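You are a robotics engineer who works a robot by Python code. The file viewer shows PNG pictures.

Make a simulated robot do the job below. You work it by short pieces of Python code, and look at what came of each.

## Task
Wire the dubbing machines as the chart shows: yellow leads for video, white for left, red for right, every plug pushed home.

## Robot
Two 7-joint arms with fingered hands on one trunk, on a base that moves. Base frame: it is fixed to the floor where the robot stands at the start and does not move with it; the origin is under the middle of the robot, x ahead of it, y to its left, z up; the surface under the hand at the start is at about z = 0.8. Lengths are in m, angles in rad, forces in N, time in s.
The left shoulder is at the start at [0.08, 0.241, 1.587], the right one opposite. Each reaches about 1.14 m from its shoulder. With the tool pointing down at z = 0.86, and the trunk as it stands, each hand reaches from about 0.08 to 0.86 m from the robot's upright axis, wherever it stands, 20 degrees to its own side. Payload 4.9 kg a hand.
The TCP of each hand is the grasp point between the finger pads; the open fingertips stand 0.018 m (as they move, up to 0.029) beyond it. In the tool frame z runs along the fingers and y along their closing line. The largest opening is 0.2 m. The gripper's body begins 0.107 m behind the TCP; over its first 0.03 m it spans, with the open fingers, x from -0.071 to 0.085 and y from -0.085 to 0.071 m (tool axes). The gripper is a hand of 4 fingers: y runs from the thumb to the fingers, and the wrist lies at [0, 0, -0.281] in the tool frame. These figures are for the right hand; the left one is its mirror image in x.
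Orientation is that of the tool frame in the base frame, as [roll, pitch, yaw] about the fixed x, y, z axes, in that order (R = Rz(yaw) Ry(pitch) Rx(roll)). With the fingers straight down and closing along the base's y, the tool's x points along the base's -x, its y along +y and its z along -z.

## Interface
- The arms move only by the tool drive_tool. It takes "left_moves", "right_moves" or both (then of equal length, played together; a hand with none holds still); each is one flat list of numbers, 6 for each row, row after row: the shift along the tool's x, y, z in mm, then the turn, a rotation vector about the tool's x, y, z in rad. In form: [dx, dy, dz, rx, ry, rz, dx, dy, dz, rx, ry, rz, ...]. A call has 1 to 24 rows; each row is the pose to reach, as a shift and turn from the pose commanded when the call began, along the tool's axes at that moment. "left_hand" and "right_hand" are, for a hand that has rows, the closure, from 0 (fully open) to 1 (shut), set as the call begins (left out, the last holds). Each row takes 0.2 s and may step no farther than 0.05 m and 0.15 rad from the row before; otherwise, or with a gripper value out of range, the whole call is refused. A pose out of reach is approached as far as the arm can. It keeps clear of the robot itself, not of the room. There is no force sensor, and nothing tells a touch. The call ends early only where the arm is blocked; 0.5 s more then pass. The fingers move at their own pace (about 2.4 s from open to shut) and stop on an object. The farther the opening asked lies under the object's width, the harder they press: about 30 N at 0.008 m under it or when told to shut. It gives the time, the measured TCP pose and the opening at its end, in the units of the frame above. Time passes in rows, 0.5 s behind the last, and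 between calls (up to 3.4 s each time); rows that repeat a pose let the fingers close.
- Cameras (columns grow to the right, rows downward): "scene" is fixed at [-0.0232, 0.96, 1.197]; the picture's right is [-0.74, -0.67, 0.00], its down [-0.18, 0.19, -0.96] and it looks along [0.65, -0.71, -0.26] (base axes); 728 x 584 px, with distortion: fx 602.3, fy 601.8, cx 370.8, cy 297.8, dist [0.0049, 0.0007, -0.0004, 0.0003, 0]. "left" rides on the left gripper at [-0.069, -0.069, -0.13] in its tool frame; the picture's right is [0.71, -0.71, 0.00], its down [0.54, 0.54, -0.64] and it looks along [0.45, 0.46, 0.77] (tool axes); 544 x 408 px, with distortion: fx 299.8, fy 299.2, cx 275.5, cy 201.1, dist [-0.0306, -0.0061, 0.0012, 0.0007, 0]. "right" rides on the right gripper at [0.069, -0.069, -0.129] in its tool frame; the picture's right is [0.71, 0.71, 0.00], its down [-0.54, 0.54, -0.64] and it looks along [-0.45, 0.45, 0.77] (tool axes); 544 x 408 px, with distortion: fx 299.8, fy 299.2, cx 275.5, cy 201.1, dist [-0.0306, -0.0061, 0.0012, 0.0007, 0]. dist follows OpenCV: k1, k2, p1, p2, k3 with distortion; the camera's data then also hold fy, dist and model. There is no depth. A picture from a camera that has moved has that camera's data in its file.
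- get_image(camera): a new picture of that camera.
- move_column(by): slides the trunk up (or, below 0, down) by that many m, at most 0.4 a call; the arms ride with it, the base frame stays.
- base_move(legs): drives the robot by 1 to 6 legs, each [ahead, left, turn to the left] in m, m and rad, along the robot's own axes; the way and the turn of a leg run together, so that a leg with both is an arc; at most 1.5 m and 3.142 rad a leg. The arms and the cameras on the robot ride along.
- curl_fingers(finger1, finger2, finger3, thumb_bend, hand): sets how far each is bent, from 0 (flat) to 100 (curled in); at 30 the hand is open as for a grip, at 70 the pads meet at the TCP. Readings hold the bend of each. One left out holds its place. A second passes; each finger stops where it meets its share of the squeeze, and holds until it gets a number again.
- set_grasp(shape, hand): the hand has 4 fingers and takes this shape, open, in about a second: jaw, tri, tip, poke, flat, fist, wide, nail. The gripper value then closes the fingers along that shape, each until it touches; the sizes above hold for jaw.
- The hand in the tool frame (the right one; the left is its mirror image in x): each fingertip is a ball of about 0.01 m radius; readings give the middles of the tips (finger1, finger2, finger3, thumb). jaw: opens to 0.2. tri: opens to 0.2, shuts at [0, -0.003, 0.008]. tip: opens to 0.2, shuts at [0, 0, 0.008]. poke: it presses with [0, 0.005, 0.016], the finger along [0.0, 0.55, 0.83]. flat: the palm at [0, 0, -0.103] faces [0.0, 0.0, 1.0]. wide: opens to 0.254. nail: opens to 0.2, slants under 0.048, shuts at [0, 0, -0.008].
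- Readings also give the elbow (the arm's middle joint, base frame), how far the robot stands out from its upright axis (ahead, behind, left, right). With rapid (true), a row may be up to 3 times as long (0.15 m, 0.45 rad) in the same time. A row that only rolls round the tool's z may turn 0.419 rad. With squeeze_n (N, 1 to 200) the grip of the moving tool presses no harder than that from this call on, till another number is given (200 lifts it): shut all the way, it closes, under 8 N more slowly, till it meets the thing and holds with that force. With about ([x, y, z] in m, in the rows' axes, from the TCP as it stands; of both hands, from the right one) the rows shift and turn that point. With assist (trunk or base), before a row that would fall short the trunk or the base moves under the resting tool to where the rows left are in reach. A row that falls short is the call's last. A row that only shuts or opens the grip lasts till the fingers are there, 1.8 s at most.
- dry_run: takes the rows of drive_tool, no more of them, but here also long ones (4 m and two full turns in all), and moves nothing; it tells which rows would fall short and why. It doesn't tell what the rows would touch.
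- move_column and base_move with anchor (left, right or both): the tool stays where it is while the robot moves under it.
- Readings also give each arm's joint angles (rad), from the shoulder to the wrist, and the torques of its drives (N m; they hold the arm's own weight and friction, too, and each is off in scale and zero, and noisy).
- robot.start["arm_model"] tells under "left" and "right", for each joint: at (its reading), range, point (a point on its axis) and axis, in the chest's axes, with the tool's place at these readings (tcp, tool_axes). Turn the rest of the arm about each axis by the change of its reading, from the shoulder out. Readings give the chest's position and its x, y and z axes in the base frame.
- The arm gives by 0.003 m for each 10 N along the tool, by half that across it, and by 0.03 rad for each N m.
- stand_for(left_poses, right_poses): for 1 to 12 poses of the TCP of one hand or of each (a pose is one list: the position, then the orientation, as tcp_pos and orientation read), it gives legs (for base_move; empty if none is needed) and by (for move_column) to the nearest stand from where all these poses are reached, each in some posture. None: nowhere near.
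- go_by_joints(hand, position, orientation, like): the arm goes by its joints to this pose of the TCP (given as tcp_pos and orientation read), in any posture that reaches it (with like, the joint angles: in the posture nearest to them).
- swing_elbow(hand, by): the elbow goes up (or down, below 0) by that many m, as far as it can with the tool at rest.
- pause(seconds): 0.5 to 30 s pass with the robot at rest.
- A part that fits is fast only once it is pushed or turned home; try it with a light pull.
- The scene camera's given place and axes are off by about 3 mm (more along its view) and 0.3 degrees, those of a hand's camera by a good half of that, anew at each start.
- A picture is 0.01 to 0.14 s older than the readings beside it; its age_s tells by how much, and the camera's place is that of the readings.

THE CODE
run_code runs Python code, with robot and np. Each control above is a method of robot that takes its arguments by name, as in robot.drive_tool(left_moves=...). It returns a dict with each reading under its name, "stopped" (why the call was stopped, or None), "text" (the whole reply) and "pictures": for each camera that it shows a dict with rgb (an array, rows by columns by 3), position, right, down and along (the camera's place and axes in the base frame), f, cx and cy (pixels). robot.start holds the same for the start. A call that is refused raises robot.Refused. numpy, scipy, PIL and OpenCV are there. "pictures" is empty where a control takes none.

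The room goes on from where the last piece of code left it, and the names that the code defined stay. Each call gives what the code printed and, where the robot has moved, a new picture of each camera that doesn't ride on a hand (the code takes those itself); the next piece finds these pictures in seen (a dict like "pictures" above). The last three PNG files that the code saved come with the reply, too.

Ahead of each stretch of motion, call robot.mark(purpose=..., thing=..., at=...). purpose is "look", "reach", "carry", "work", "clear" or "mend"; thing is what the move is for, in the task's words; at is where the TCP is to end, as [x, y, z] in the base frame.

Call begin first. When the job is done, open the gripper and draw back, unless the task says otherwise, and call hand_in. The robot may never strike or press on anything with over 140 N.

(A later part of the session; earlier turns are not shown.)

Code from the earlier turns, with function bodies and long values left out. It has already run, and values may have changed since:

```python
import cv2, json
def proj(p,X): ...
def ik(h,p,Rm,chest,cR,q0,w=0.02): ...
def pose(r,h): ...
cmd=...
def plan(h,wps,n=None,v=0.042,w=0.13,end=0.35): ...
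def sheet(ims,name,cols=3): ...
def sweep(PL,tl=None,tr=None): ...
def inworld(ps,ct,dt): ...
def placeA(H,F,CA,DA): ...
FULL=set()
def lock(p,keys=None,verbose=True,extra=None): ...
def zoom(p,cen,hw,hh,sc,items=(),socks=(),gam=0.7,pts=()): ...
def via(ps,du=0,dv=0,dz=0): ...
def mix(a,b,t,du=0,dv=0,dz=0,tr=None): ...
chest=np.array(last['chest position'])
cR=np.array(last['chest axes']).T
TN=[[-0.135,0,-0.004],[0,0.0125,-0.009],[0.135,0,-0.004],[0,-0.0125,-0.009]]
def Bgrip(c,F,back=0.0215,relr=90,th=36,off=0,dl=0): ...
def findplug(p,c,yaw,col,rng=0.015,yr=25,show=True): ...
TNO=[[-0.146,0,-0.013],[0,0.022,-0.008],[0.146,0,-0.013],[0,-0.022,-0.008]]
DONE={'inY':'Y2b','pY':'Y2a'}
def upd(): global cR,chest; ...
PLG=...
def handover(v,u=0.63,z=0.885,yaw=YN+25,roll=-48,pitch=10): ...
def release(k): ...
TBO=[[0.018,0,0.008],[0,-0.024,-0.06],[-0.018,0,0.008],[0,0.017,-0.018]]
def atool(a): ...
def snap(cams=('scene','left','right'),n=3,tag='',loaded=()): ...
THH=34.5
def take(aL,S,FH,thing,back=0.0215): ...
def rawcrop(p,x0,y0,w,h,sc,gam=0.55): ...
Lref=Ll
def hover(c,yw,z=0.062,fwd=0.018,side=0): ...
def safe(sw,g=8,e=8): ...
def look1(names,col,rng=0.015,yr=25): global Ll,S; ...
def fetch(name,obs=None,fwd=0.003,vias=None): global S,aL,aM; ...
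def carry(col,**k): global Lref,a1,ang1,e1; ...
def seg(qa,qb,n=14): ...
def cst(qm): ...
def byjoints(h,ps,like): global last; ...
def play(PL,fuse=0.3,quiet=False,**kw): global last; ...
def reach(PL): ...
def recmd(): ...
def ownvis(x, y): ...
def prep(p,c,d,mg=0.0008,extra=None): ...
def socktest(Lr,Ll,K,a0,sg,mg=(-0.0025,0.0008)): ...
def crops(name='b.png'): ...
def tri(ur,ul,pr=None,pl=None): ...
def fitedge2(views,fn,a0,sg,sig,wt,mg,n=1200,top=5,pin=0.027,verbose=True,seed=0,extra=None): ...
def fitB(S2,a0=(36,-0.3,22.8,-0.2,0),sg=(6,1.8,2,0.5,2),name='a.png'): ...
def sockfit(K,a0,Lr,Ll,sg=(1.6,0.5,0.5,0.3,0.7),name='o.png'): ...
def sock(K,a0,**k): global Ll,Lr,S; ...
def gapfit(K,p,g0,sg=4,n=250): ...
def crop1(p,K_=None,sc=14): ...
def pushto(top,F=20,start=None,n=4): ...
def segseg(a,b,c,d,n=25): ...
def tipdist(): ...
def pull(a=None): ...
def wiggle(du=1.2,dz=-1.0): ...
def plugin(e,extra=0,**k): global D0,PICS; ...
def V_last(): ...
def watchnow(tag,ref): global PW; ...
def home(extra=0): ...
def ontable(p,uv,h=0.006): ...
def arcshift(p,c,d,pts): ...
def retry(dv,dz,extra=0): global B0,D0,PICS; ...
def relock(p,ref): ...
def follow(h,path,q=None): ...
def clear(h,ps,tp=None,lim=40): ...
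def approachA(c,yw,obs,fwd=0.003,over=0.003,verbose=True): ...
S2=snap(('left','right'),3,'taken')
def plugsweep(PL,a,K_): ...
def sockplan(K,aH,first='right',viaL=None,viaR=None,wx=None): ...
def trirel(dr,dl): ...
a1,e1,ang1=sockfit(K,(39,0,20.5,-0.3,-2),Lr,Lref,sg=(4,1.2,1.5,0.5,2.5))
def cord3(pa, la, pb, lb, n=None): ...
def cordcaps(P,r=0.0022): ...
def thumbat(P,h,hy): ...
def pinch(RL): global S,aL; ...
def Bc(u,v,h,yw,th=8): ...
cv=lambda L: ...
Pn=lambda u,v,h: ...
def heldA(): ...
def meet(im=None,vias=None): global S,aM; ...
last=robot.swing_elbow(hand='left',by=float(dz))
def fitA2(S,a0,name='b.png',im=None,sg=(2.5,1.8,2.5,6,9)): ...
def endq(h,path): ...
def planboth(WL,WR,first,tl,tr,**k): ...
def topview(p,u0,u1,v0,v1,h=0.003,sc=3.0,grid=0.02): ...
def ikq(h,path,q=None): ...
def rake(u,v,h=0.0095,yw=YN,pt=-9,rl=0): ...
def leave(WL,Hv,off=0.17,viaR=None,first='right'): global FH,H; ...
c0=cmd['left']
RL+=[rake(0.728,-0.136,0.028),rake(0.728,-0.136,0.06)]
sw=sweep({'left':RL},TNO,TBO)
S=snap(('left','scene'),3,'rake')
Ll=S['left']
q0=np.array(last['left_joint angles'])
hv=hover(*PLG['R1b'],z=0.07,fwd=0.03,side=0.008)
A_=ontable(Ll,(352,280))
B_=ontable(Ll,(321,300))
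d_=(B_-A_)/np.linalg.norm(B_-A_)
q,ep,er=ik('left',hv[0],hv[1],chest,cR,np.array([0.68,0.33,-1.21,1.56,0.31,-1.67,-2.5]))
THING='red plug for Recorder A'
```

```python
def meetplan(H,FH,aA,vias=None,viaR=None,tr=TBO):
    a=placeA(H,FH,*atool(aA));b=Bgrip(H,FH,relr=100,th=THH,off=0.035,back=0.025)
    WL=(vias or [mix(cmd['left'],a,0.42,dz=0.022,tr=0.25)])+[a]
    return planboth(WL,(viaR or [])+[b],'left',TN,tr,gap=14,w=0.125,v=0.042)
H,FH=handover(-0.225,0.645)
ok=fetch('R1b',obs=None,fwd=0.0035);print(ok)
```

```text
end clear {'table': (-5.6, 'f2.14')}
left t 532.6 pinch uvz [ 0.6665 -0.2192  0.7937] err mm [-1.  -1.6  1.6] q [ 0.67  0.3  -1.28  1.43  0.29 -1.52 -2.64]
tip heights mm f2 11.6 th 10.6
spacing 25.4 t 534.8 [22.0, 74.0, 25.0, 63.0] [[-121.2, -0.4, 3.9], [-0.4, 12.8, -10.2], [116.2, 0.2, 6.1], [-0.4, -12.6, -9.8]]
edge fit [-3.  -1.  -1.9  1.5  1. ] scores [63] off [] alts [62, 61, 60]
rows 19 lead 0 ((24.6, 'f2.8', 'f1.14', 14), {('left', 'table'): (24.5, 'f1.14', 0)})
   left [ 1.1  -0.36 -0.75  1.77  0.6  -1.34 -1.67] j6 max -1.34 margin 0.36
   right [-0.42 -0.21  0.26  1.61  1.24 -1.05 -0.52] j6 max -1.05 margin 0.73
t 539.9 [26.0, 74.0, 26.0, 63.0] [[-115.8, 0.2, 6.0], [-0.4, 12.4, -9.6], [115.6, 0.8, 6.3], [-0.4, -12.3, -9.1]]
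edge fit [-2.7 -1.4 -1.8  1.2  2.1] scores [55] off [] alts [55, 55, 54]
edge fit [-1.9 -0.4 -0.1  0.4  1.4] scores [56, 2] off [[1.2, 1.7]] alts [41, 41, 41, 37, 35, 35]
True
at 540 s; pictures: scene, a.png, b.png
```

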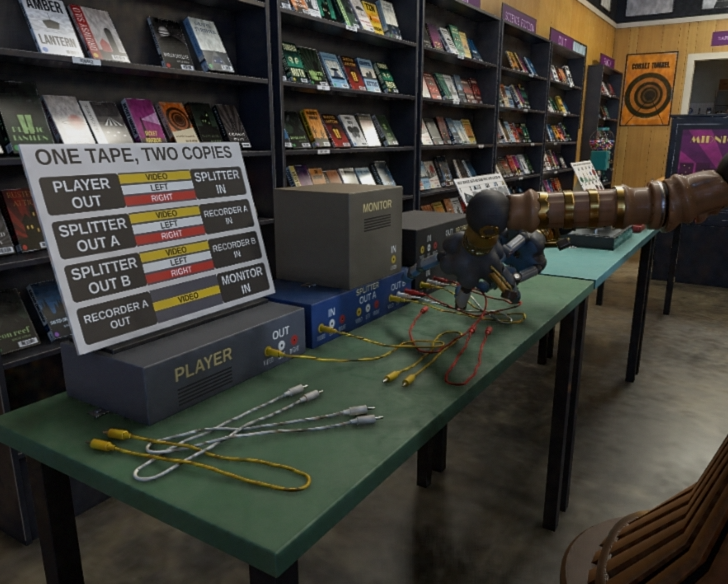

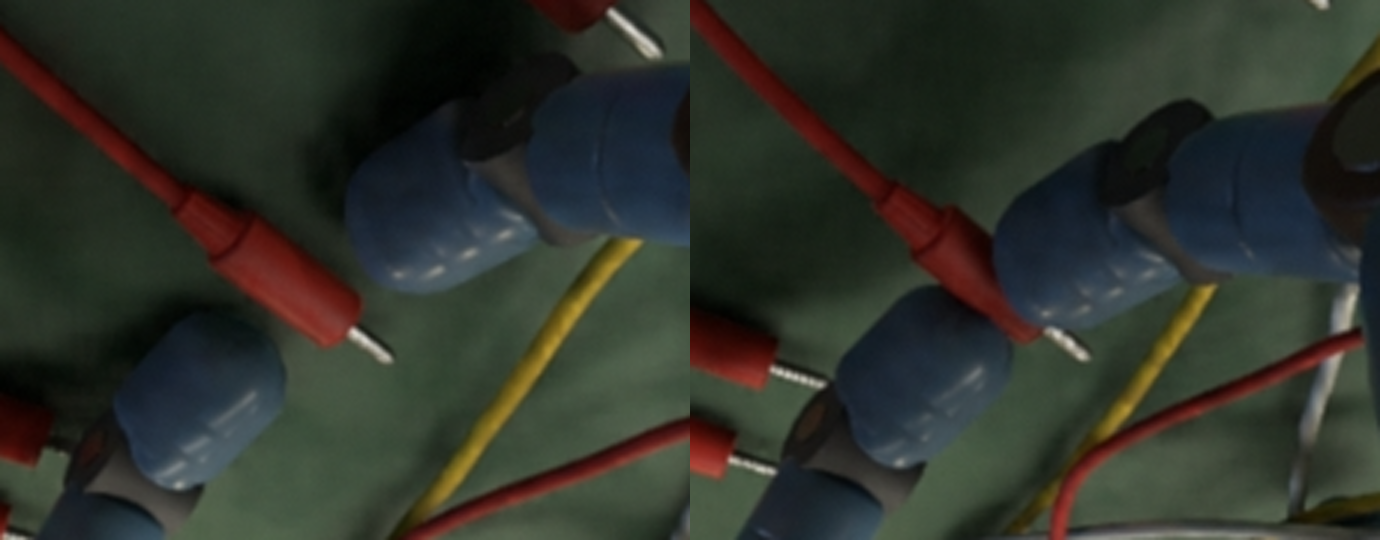

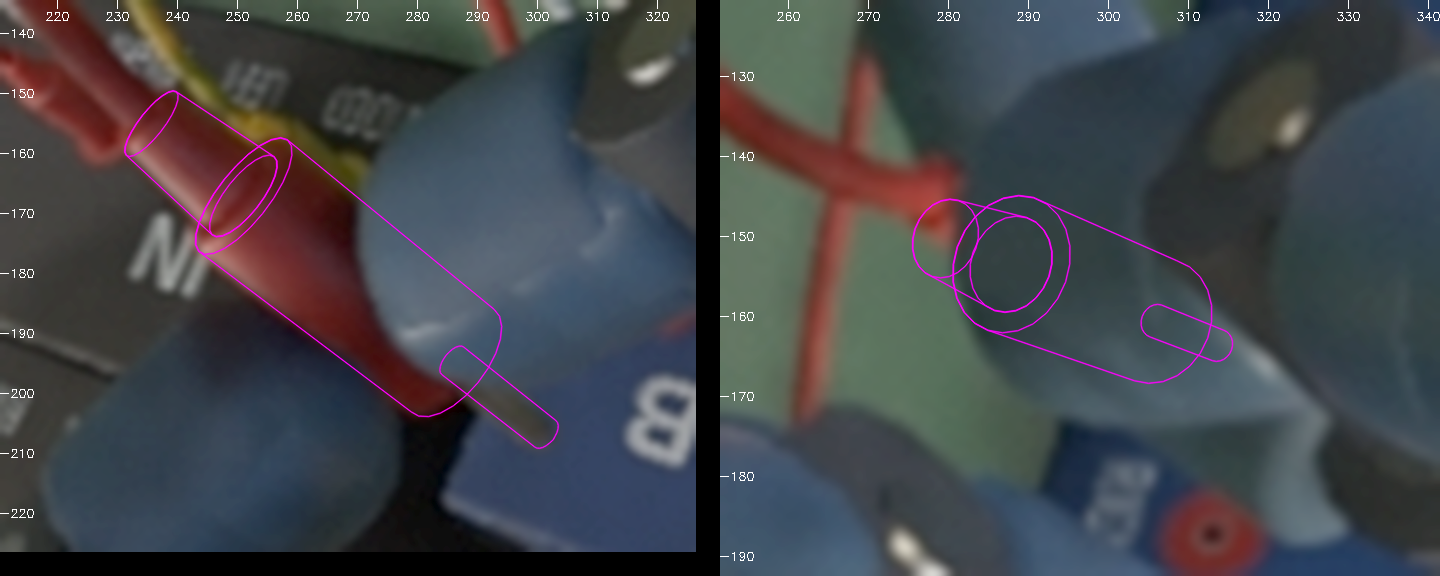

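```python
def fitA3(S,a0,uv,name='b.png',sg=(2.0,1.8,2.5,5,7)):
    ps=pose(S['left']['read'],'left');t=np.array(S['left']['read']['left_fingertips']);ym=(t[1,1]+t[3,1])*500
    def extra(c,d):
        ct=ps[1].T@(c-ps[0])*1e3;dt=ps[1].T@d;y0=ct[1]-ct[0]*dt[1]/dt[0];e=(proj(S['right'],c-0.0232*d)-uv)/[2.0,0.8]
        return 0.5*((y0-ym+0.7)/0.7)**2+0.5*e@e
    a,vs=fitedge2([S['left']],lambda a:inworld(ps,*atool(a)),a0,sg,[0],[0.5],[-0.001],n=1500,top=4,extra=extra)
    cd=inworld(ps,*atool(a));print('rear px',np.round(proj(S['right'],cd[0]-0.0232*cd[1]),1));sheet([zoom(vs[0],cd[0],58,46,6,[cd]),zoom(S['right'],cd[0],45,36,8,[cd])],name,2);return a
aM=fitA3(S,np.array([-2.7,-1.2,-1.8,1.2,2.0]),(277.5,145.7))
aH=take(aM,S,FH,THING,0.0218)
sheet([cv2.resize(S2['left']['rgb'],(816,612)),cv2.resize(S2['right']['rgb'],(816,612))],'o.png',2)
```

```text
edge fit [-2.5 -1.1 -1.4  1.1  1.9] scores [56] off [] alts [28, 28, 28, 26]
rear px [278.6 145.8]
3 [(4.5, 'f2.13', 'th.14'), (5.6, 'th.14', 'f1.14'), (5.9, 'f1.12', 'th.4')]
right t 542.1 [70.0, 100.0, 70.0, 84.0] [[10.1, 0.0, 7.9], [-0.3, -24.9, -59.7], [-10.2, 0.3, 7.6], [0.0, 17.1, -18.5]]
B spacing 20.3
B spacing 20.3
edge fit [33.3 -0.5 22.7  0.4  0.8] scores [15, 73] off [[-1.4, -1.2]] alts [71, 71, 71, 71, 70]
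at 544 s; pictures: scene, b.png, a.png, o.png
```

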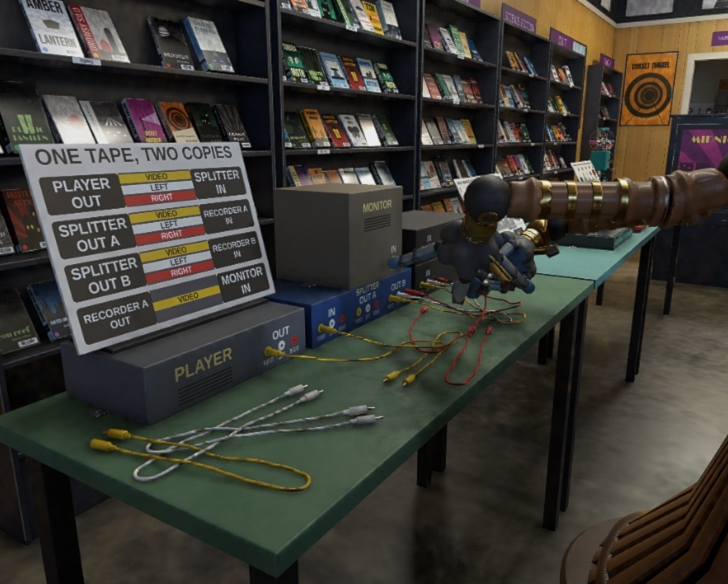

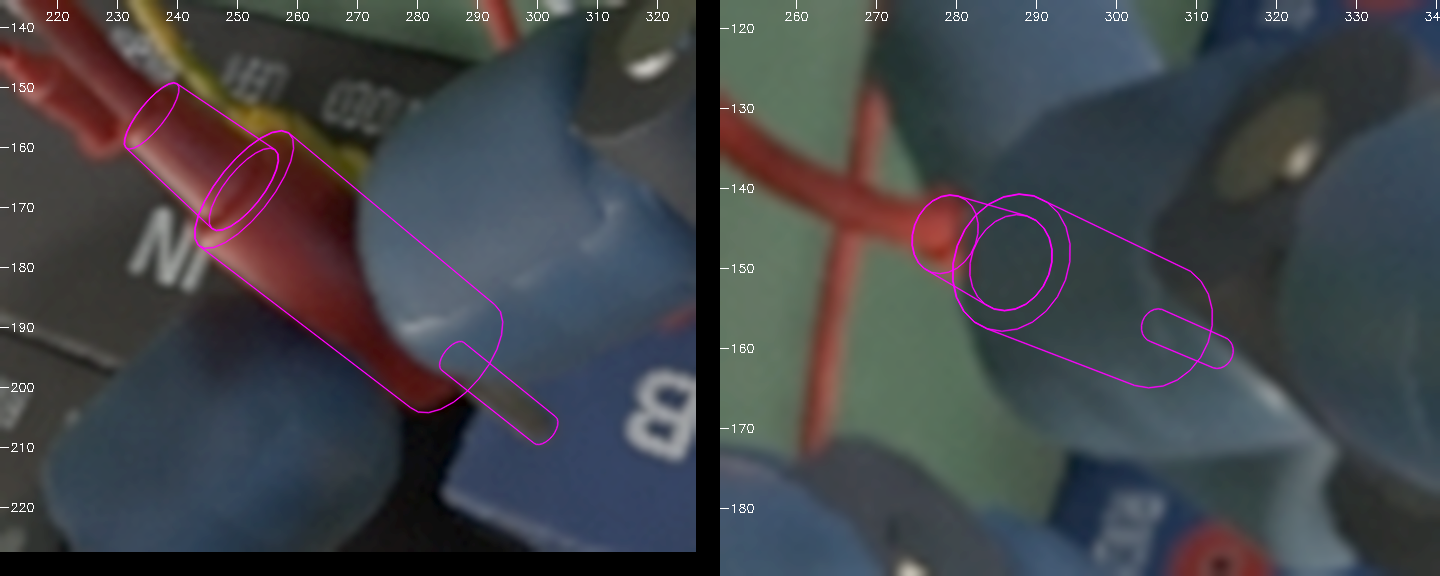

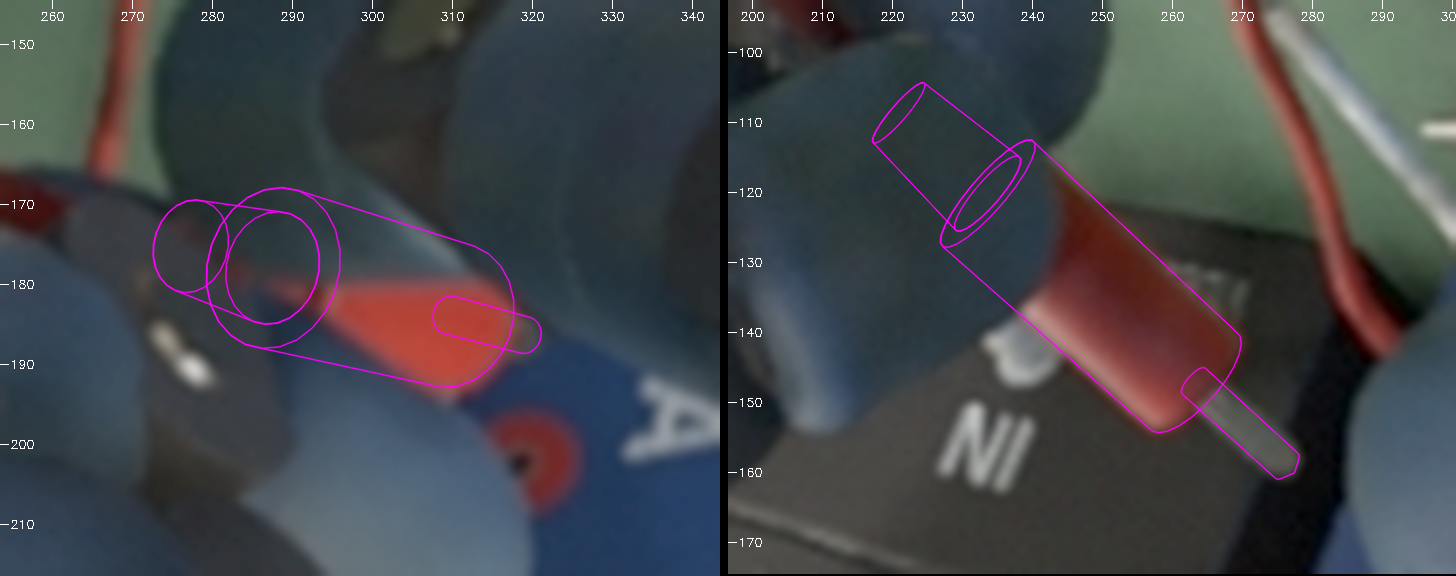

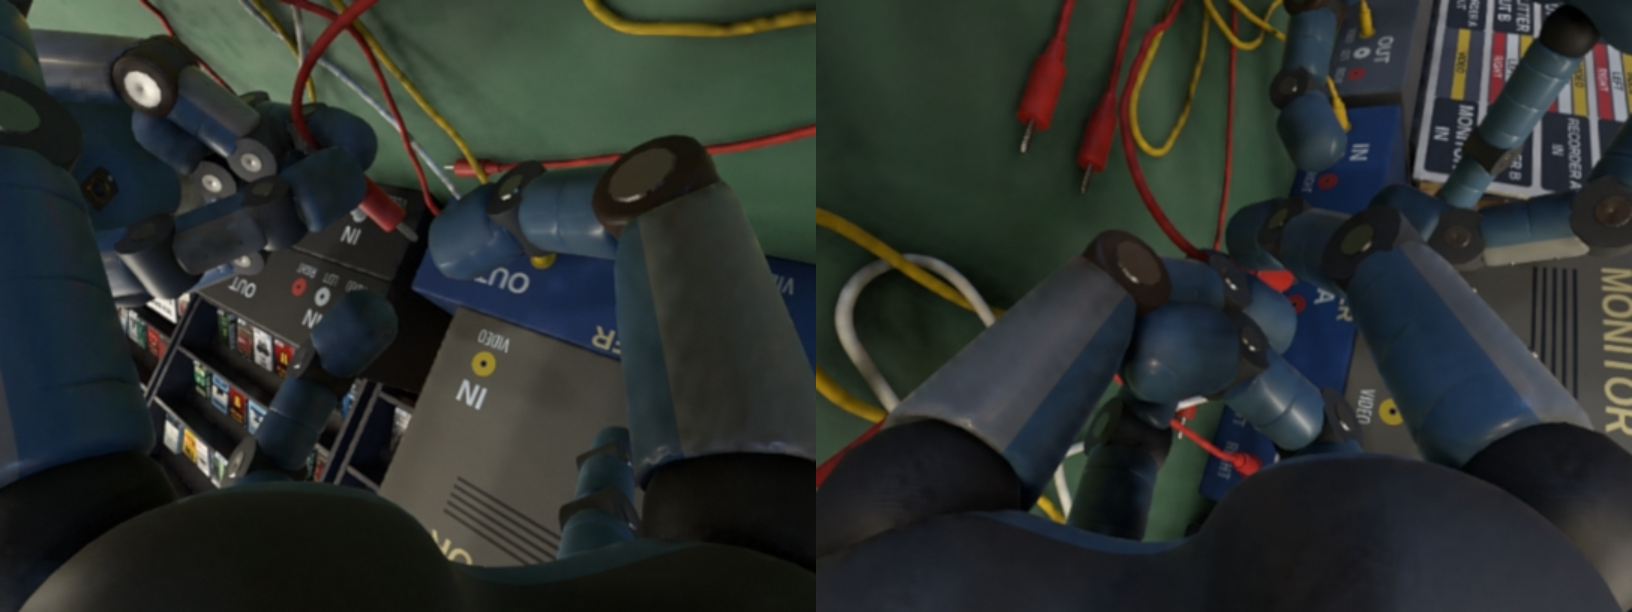

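```python
Sx=snap(('scene',),10,'map');sheet([rawcrop(Sx['scene'],350,280,170,110,10)],'a.png')
pl=lock(S2['left']);sheet([topview(Sx['scene'],0.52,0.825,-0.36,0.16,0.004,1.7),topview(pl,0.6,0.825,-0.36,0.0,0.004,2.3)],'b.png',2)
```

```text
left lock mm [-0.5 -0.6  0.5] mrad [ 0.8 -0.6 -1.8] [('RAW', [-0.0, -0.0]), ('RAR', [-0.1, -0.1]), ('mon', [-0.1, 0.2])]
at 544 s; pictures: a.png, b.png
```

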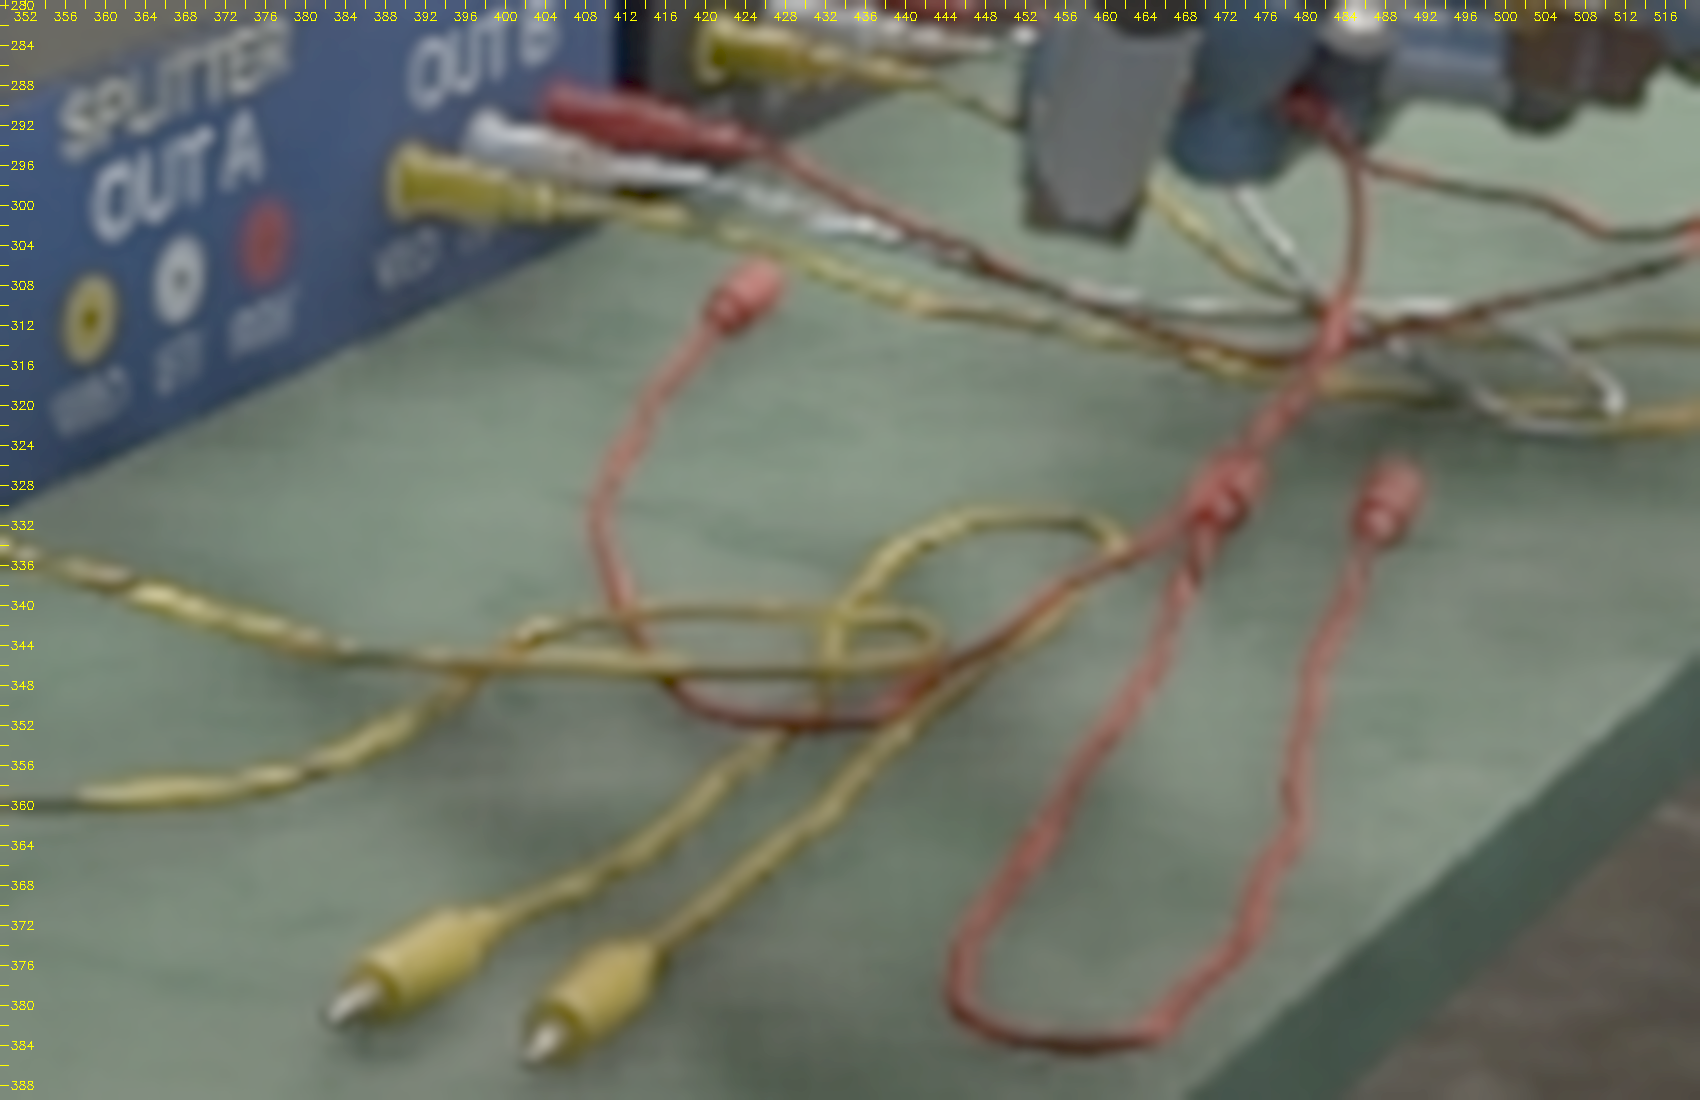

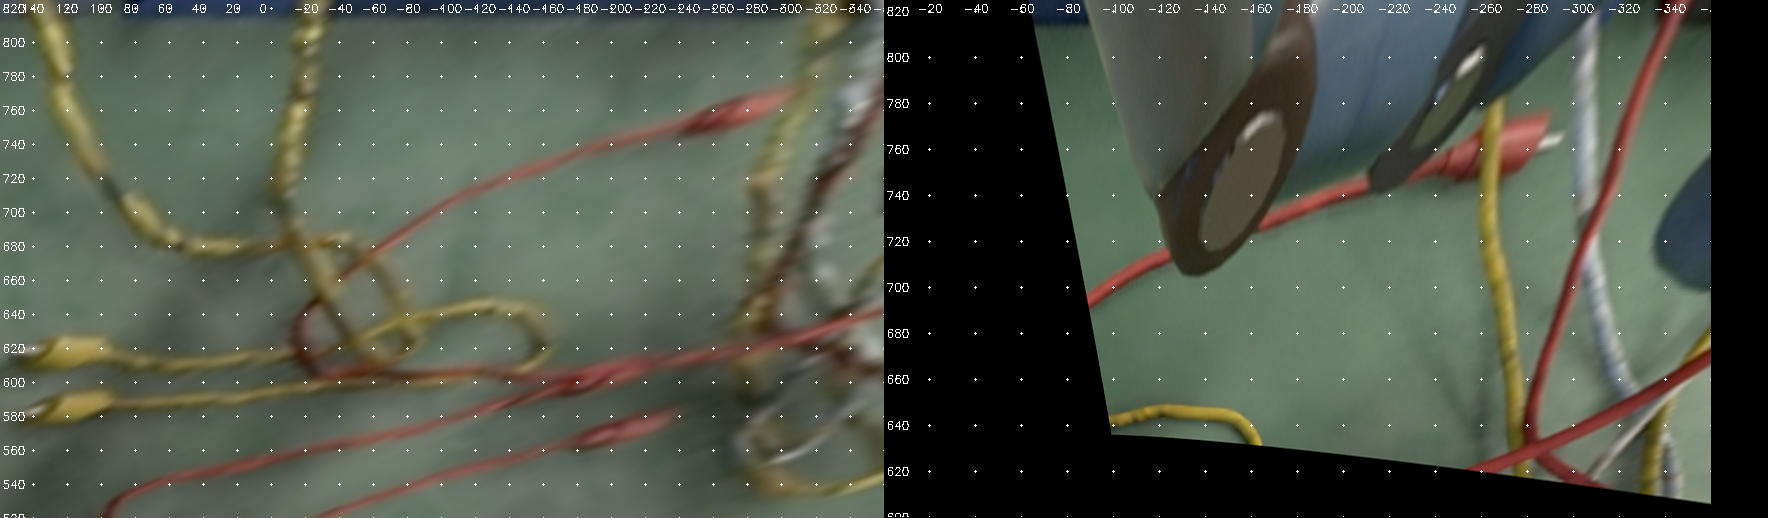

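```python
K='aR';ok=carry('red',first='left');print(ok)
if ok: crops()
```

```text
rows 10 lead 0 ((18.9, 'f2.13', 'cam', 9), {('left', 'mon'): (16.8, 'f3.14', 7), ('left', 'split'): (16.8, 'f3.14', 7), ('right', 'table'): (22.3, 'f1.14', 9)})
   left [ 0.85  0.44 -0.82  1.25  0.89 -1.98 -1.68] j6 max -1.55 margin 0.02
   right [-0.62  0.31 -0.16  1.17 -0.4  -1.08  0.91] j6 max -0.85 margin 0.82
plugs (25.8, 'bY', 'f3.10', 9, 10)
B spacing 20.3
left lock mm [-0.5 -1.   0.4] mrad [-0.6 -0.4 -1.7] [('aW', [-0.1, 0.1]), ('aR', [-0.1, 0.0]), ('mon', [0.1, -0.1])]
right lock mm [-0.1 -1.1  0.2] mrad [-0.1 -0.1 -0.2] [('inR', [0.0, -0.1]), ('aY', [-0.1, 0.1])]
edge fit [34.3 -0.1 22.2  0.4  0.6] scores [12, 19] off [[-0.5, 0.0]] alts [30, 30, 29]
pin tip - socket [-5.3 -1.3 -0.8] (shift [-0.1 -0.1  0.1] ) yaw, pitch [-0.5 -0.7]
True
socket px [324.1 186.4] [376.5 281.7] tip px [318.5 185.6] [373.  277.9]
at 546 s; pictures: scene, o.png, b.png
```

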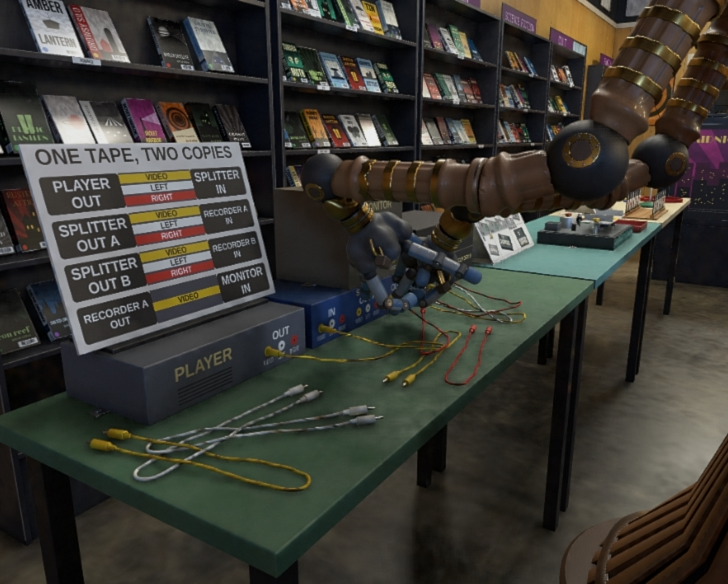

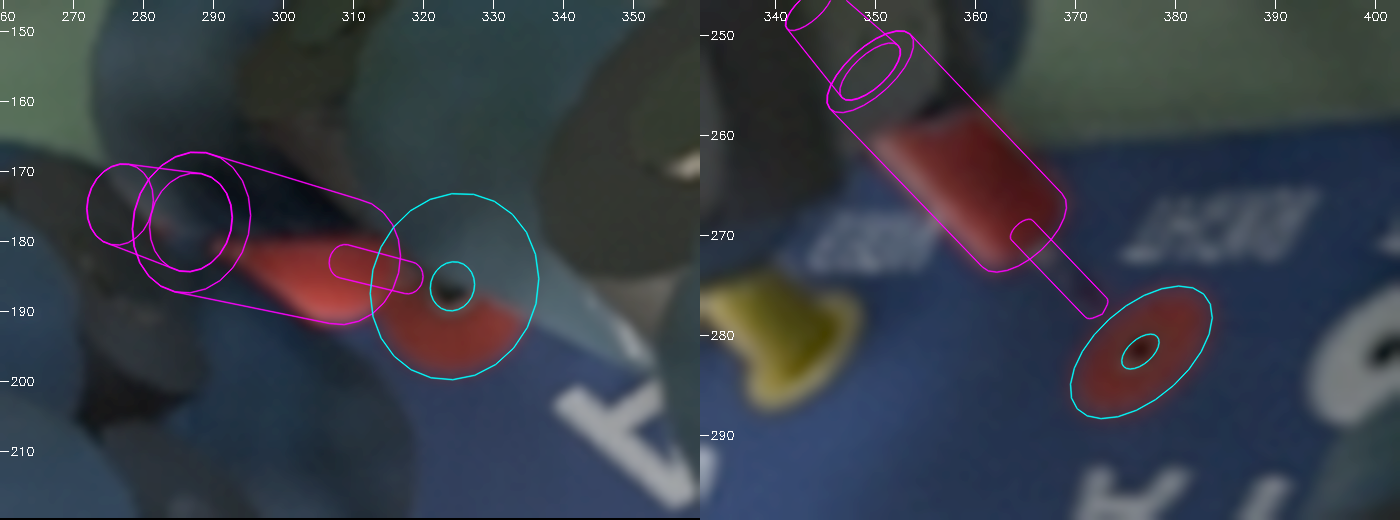

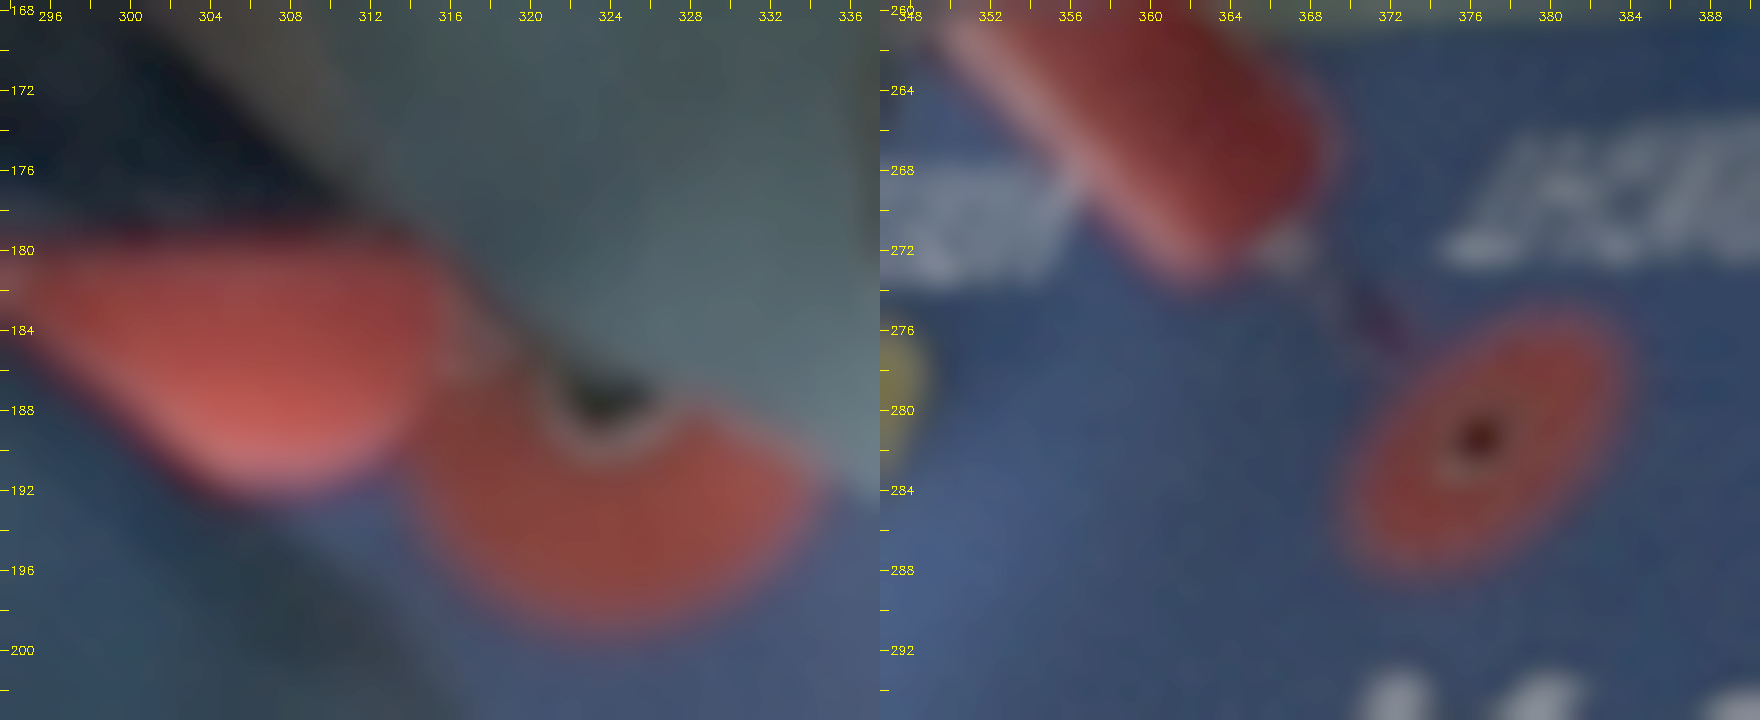

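```python
et=trirel((-6.3,-1.4),(-3.7,-3.9));e=(et+e1)/2+[-0.1,0.9,-0.6];print(e)
ok=plugin(e)
```

```text
tip - socket [-5.4 -1.6 -1.3] res [ 0.   0.2  0.2 -0.3]
[-5.4758 -0.5633 -1.6661]
force [1.6 0.  0.8] tips from socket [-44.5   0.8   0.5] bent 0.1 apart 20.3
[shift -0.1 -0.1] gap 11.0 yaw 0.3 pitch -1.1 scores [18, 18, 15, 14, 14, 14, 16, 16, 16, 17, 19, 21, 22, 21, 19, 15, 12] hole grey 16
top 30.6 give [-6.1  1.7 -3.7] force [16.5 -1.1  3.4] tips from socket [-31.3   0.4  -1. ] bent -4.7 apart 20.3
[no shift, cc 0.79] [-0.0841 -0.0536] tips 31.3, home at 33.5
force [-3.5  0.1  5.6] tips from socket [-32.1   0.7   0.4] bent 6.6 apart 19.9
[shift -0.5 -0.5] HOME, see picture
at 550 s; pictures: scene, o.png
```

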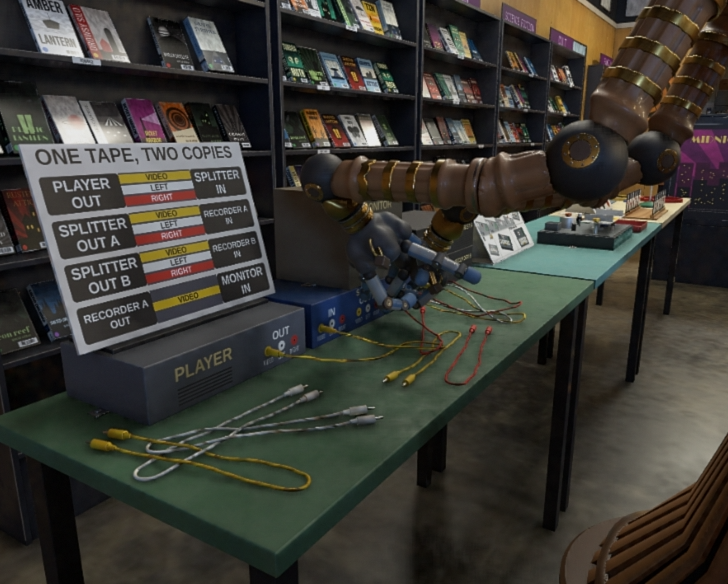

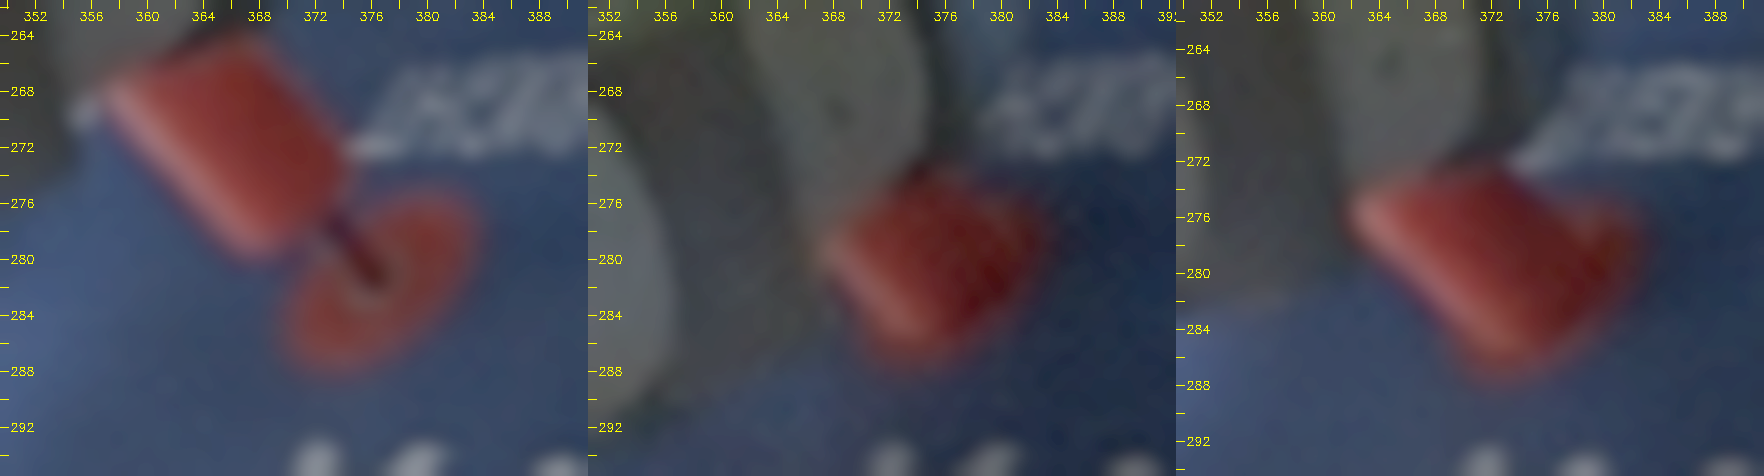

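```python
FULL.add('aR');DONE['aR']='R1b'
Sx=snap(('scene','left','right'),8,'map');sheet([rawcrop(Sx['scene'],350,280,170,110,10)],'a.png')
pl=relock(Sx['left'],Lref);sheet([cv2.resize(pl['rgb'],(816,612)),cv2.resize(Sx['right']['rgb'],(816,612))],'b.png',2)
```

```text
[shift -0.5 -0.5]
at 550 s; pictures: a.png, b.png
```

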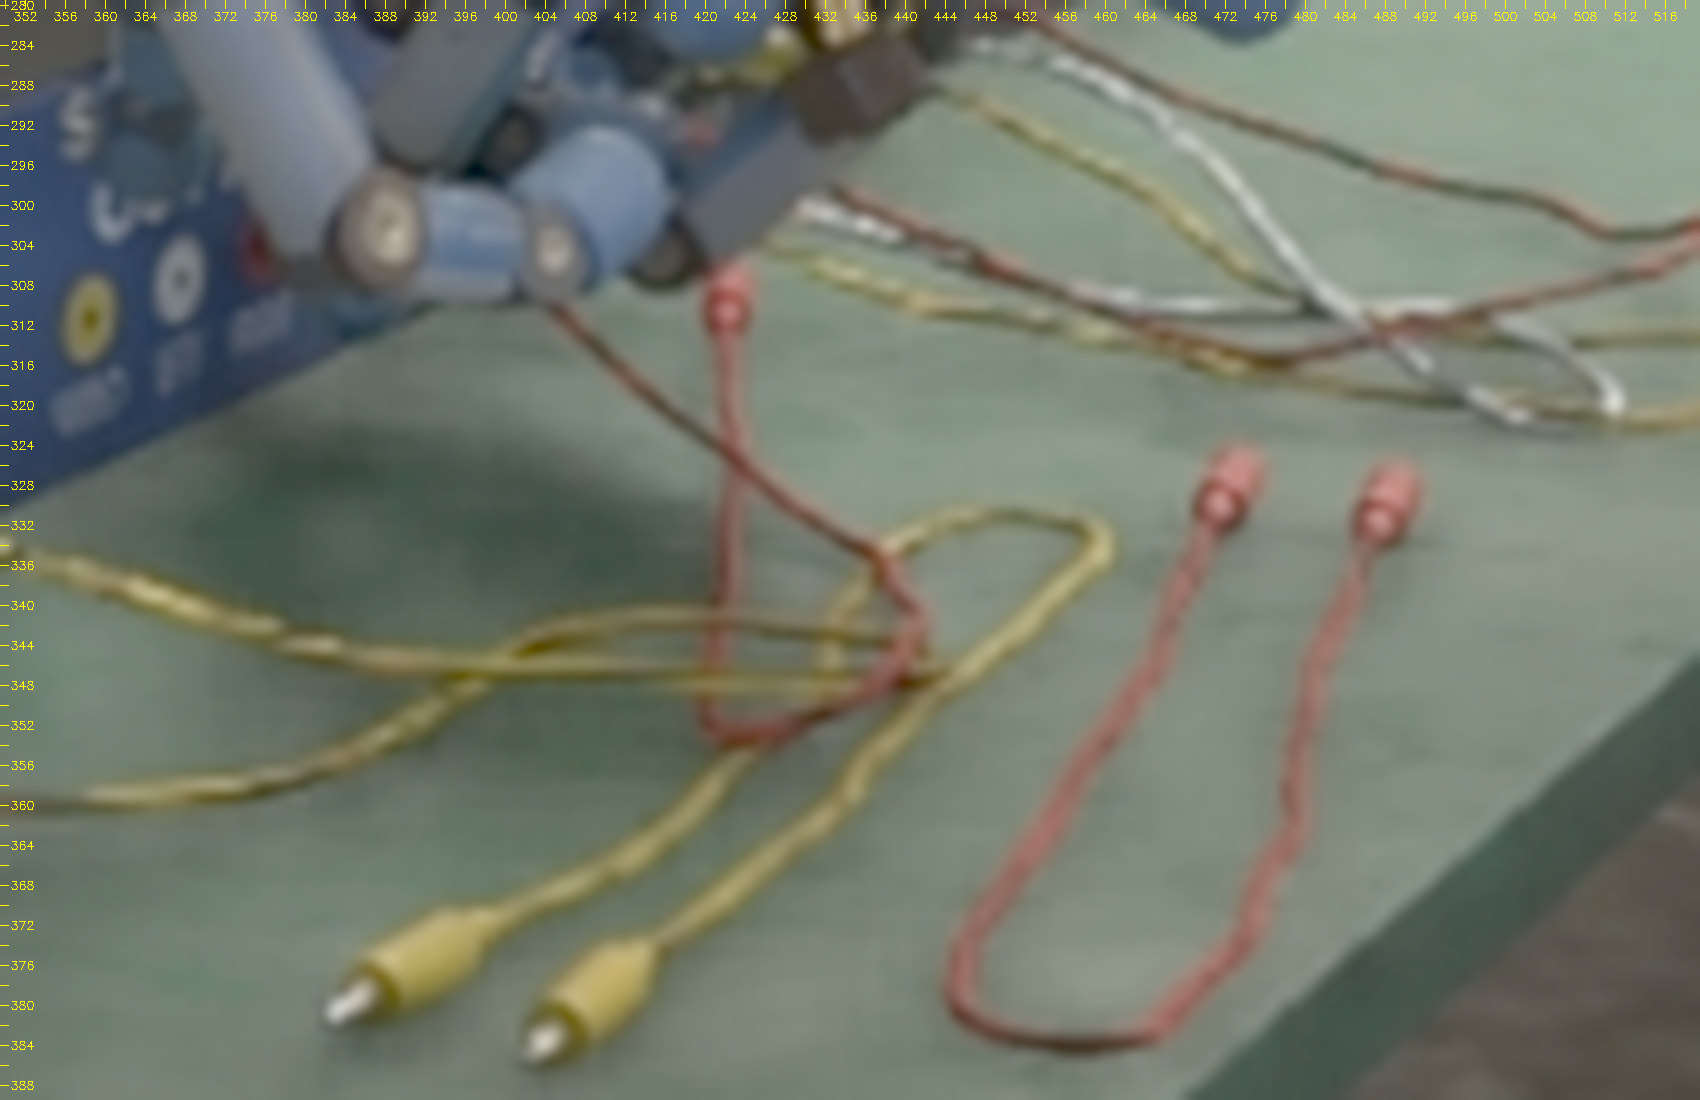

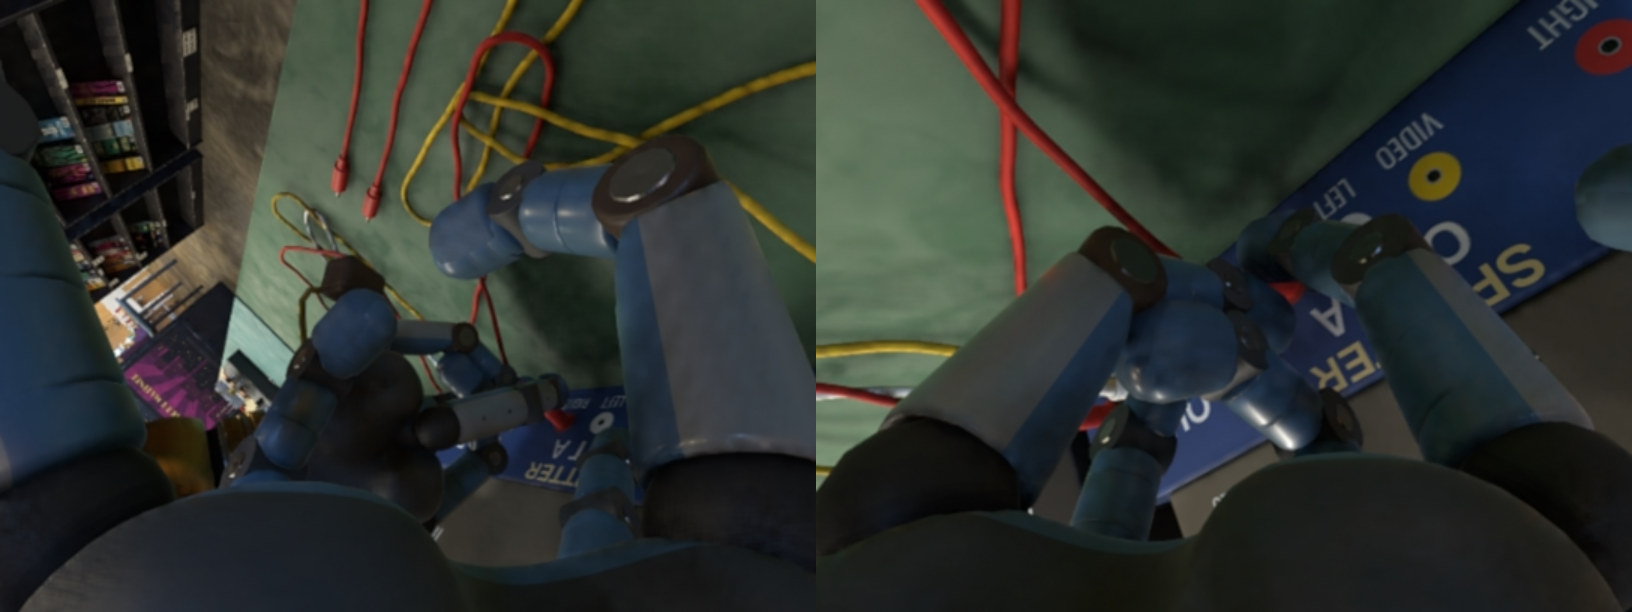

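```python
sc=Sx['scene'];cv=lambda L:[((x+.5)/1.5-.5,(y+.5)/1.5-.5) for x,y in L]
print('leg b');LB=cord3(pl,cv([(505,360),(490,310),(457,190),(457,130),(465,90),(480,52),(510,37)]),sc,[(404,310),(424,326),(438,335),(441,342),(439,348),(432,352),(424,354)])
print('leg a');LA=cord3(pl,cv([(535,42),(549,70),(543,120),(530,155),(478,290),(474,320)]),sc,[(424,354),(420.5,352),(421,345),(423,335),(423,326),(422,314)])
print('Y2 1');Y21=cord3(pl,cv([(470,95),(540,112),(630,140),(760,215)]),sc,[(443,347),(430,348),(400,346),(380,344),(352,334)])
print('Y2 2');Y22=cord3(pl,cv([(468,125),(510,155),(570,163),(650,133),(800,70)]),sc,[(441,344),(420,341),(404,343),(396,349),(380,356),(352,360)])
sheet([topview(pl,0.55,0.80,-0.2,0.1,0.008,3.0)],'a.png')
```

```text
leg b
[ 0.7608 -0.1751  0.025 ] 0.9 px
[ 0.7187 -0.1508  0.0195] 0.2 px
[ 0.6393 -0.107   0.0045] 0.0 px
[ 0.6155 -0.0649  0.0125] 0.0 px
[ 0.6057 -0.0427  0.013 ] 0.0 px
[ 0.6004 -0.0225  0.0125] 0.1 px
[ 0.6061 -0.0093  0.0085] 0.1 px
leg a
[0.6181 0.0118 0.0305] 0.1 px
[ 0.6278 -0.0091  0.003 ] 0.0 px
[ 0.6427 -0.0304  0.    ] 0.9 px
[ 0.6519 -0.0502  0.    ] 0.6 px
[ 0.7055 -0.1638  0.0065] 0.1 px
[ 0.7311 -0.2094  0.    ] 0.6 px
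Y2 1
[ 0.6081 -0.0489  0.0055] 0.1 px
[ 0.6387 -0.0235  0.007 ] 0.5 px
[0.6728 0.0042 0.012 ] 0.3 px
[0.7214 0.0314 0.023 ] 0.3 px
Y2 2
[ 0.6176 -0.062   0.007 ] 0.1 px
[ 0.6445 -0.0522  0.009 ] 0.2 px
[ 0.666  -0.0258  0.0115] 0.1 px
[0.6763 0.0088 0.0055] 0.4 px
[0.6857 0.0606 0.006 ] 0.7 px
at 550 s; pictures: a.png
```

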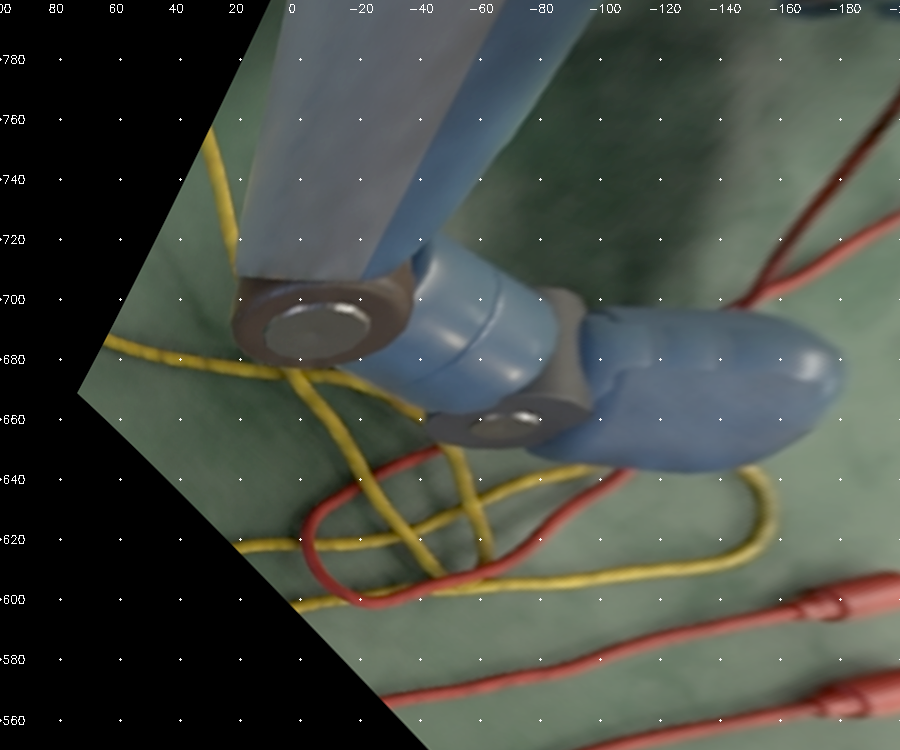

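```python
rk=lambda u,v,h:rake(u,v,h,-30,-8.5)
r1=rk(0.673,-0.06,0.04)
PL,sw=leave([mix(via(cmd['left'],du=-0.03,dv=0.02),r1,0.5,dz=0.015),r1],handover(-0.24,0.635))
c0=cmd['left'];cmd['left']=rk(0.673,-0.06,0.011);RL=[rk(0.673,-0.06,0.022),cmd['left']]+plan('left',[rk(0.69,-0.01,0.011),rk(0.718,0.05,0.012)],v=0.026,end=0.6)+[rk(0.716,0.047,0.034),rk(0.685,0.015,0.05),rk(0.645,-0.015,0.05)];cmd['left']=c0
print(sweep({'left':RL,'right':[PL['right'][-1]]*len(RL)},TNO,TBO),endq('left',PL['left']+RL))
if safe(sw):
    release(K);THING='red plug for Recorder A'
    robot.mark(purpose='mend',thing='yellow loop caught in the red lead: draw it back',at=[float(x) for x in rk(0.718,0.05,0.012)[0]])
    play(PL,fuse=0);play({'left':RL},fuse=0);S=snap(('left','scene'),4,'rake');Ll=S['left']
    sheet([cv2.resize(Ll['rgb'],(816,612)),topview(Ll,0.55,0.80,-0.2,0.1,0.006,2.45)],'a.png',2);sheet([rawcrop(S['scene'],350,290,170,100,10)],'b.png')
```

```text
rows 10 lead 1 ((15.1, 'f2.10', 'cam', 0), {('left', 'split'): (16.6, 'f3.14', 0), ('left', 'mon'): (16.6, 'f3.14', 0)})
   right [-0.34 -0.35  0.45  1.82  1.32 -1.32 -0.53] j6 max -1.00 margin 0.60
   left [ 1.72  0.42 -1.97  1.78  0.32 -1.74 -1.97] j6 max -1.74 margin 0.02
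((321.9, 'palm', 'f1.14', 0), {('left', 'table'): (2.4, 'f3.14', 1)}) (array([ 1.8219,  0.5277, -2.0443,  1.839 ,  0.4044, -1.7159, -1.9751]), np.float64(-1.6077853031670644), np.float64(0.02000000000000024))
right t 551.8 [67.0, 100.0, 67.0, 84.0] [[17.5, -0.2, 7.7], [0.8, -24.2, -59.5], [-16.8, -0.2, 8.1], [0.1, 16.7, -18.1]]
right t 554.3 pinch uvz [ 0.5618 -0.3979  0.9487] err mm [-1.1 -2.5 -0.8] q [-0.36 -0.36  0.46  1.83  1.32 -1.31 -0.53]
left t 554.3 pinch uvz [0.5582 0.033  0.8397] err mm [-1.7 -1.6 -0.2] q [ 1.58  0.58 -2.    1.78  0.49 -1.66 -1.8 ]
left t 557.0 pinch uvz [0.5309 0.0812 0.8497] err mm [-1.   1.6 -0.2] q [ 1.63  0.75 -2.1   1.84  0.61 -1.58 -1.75]
at 557 s; pictures: scene, a.png, b.png
```

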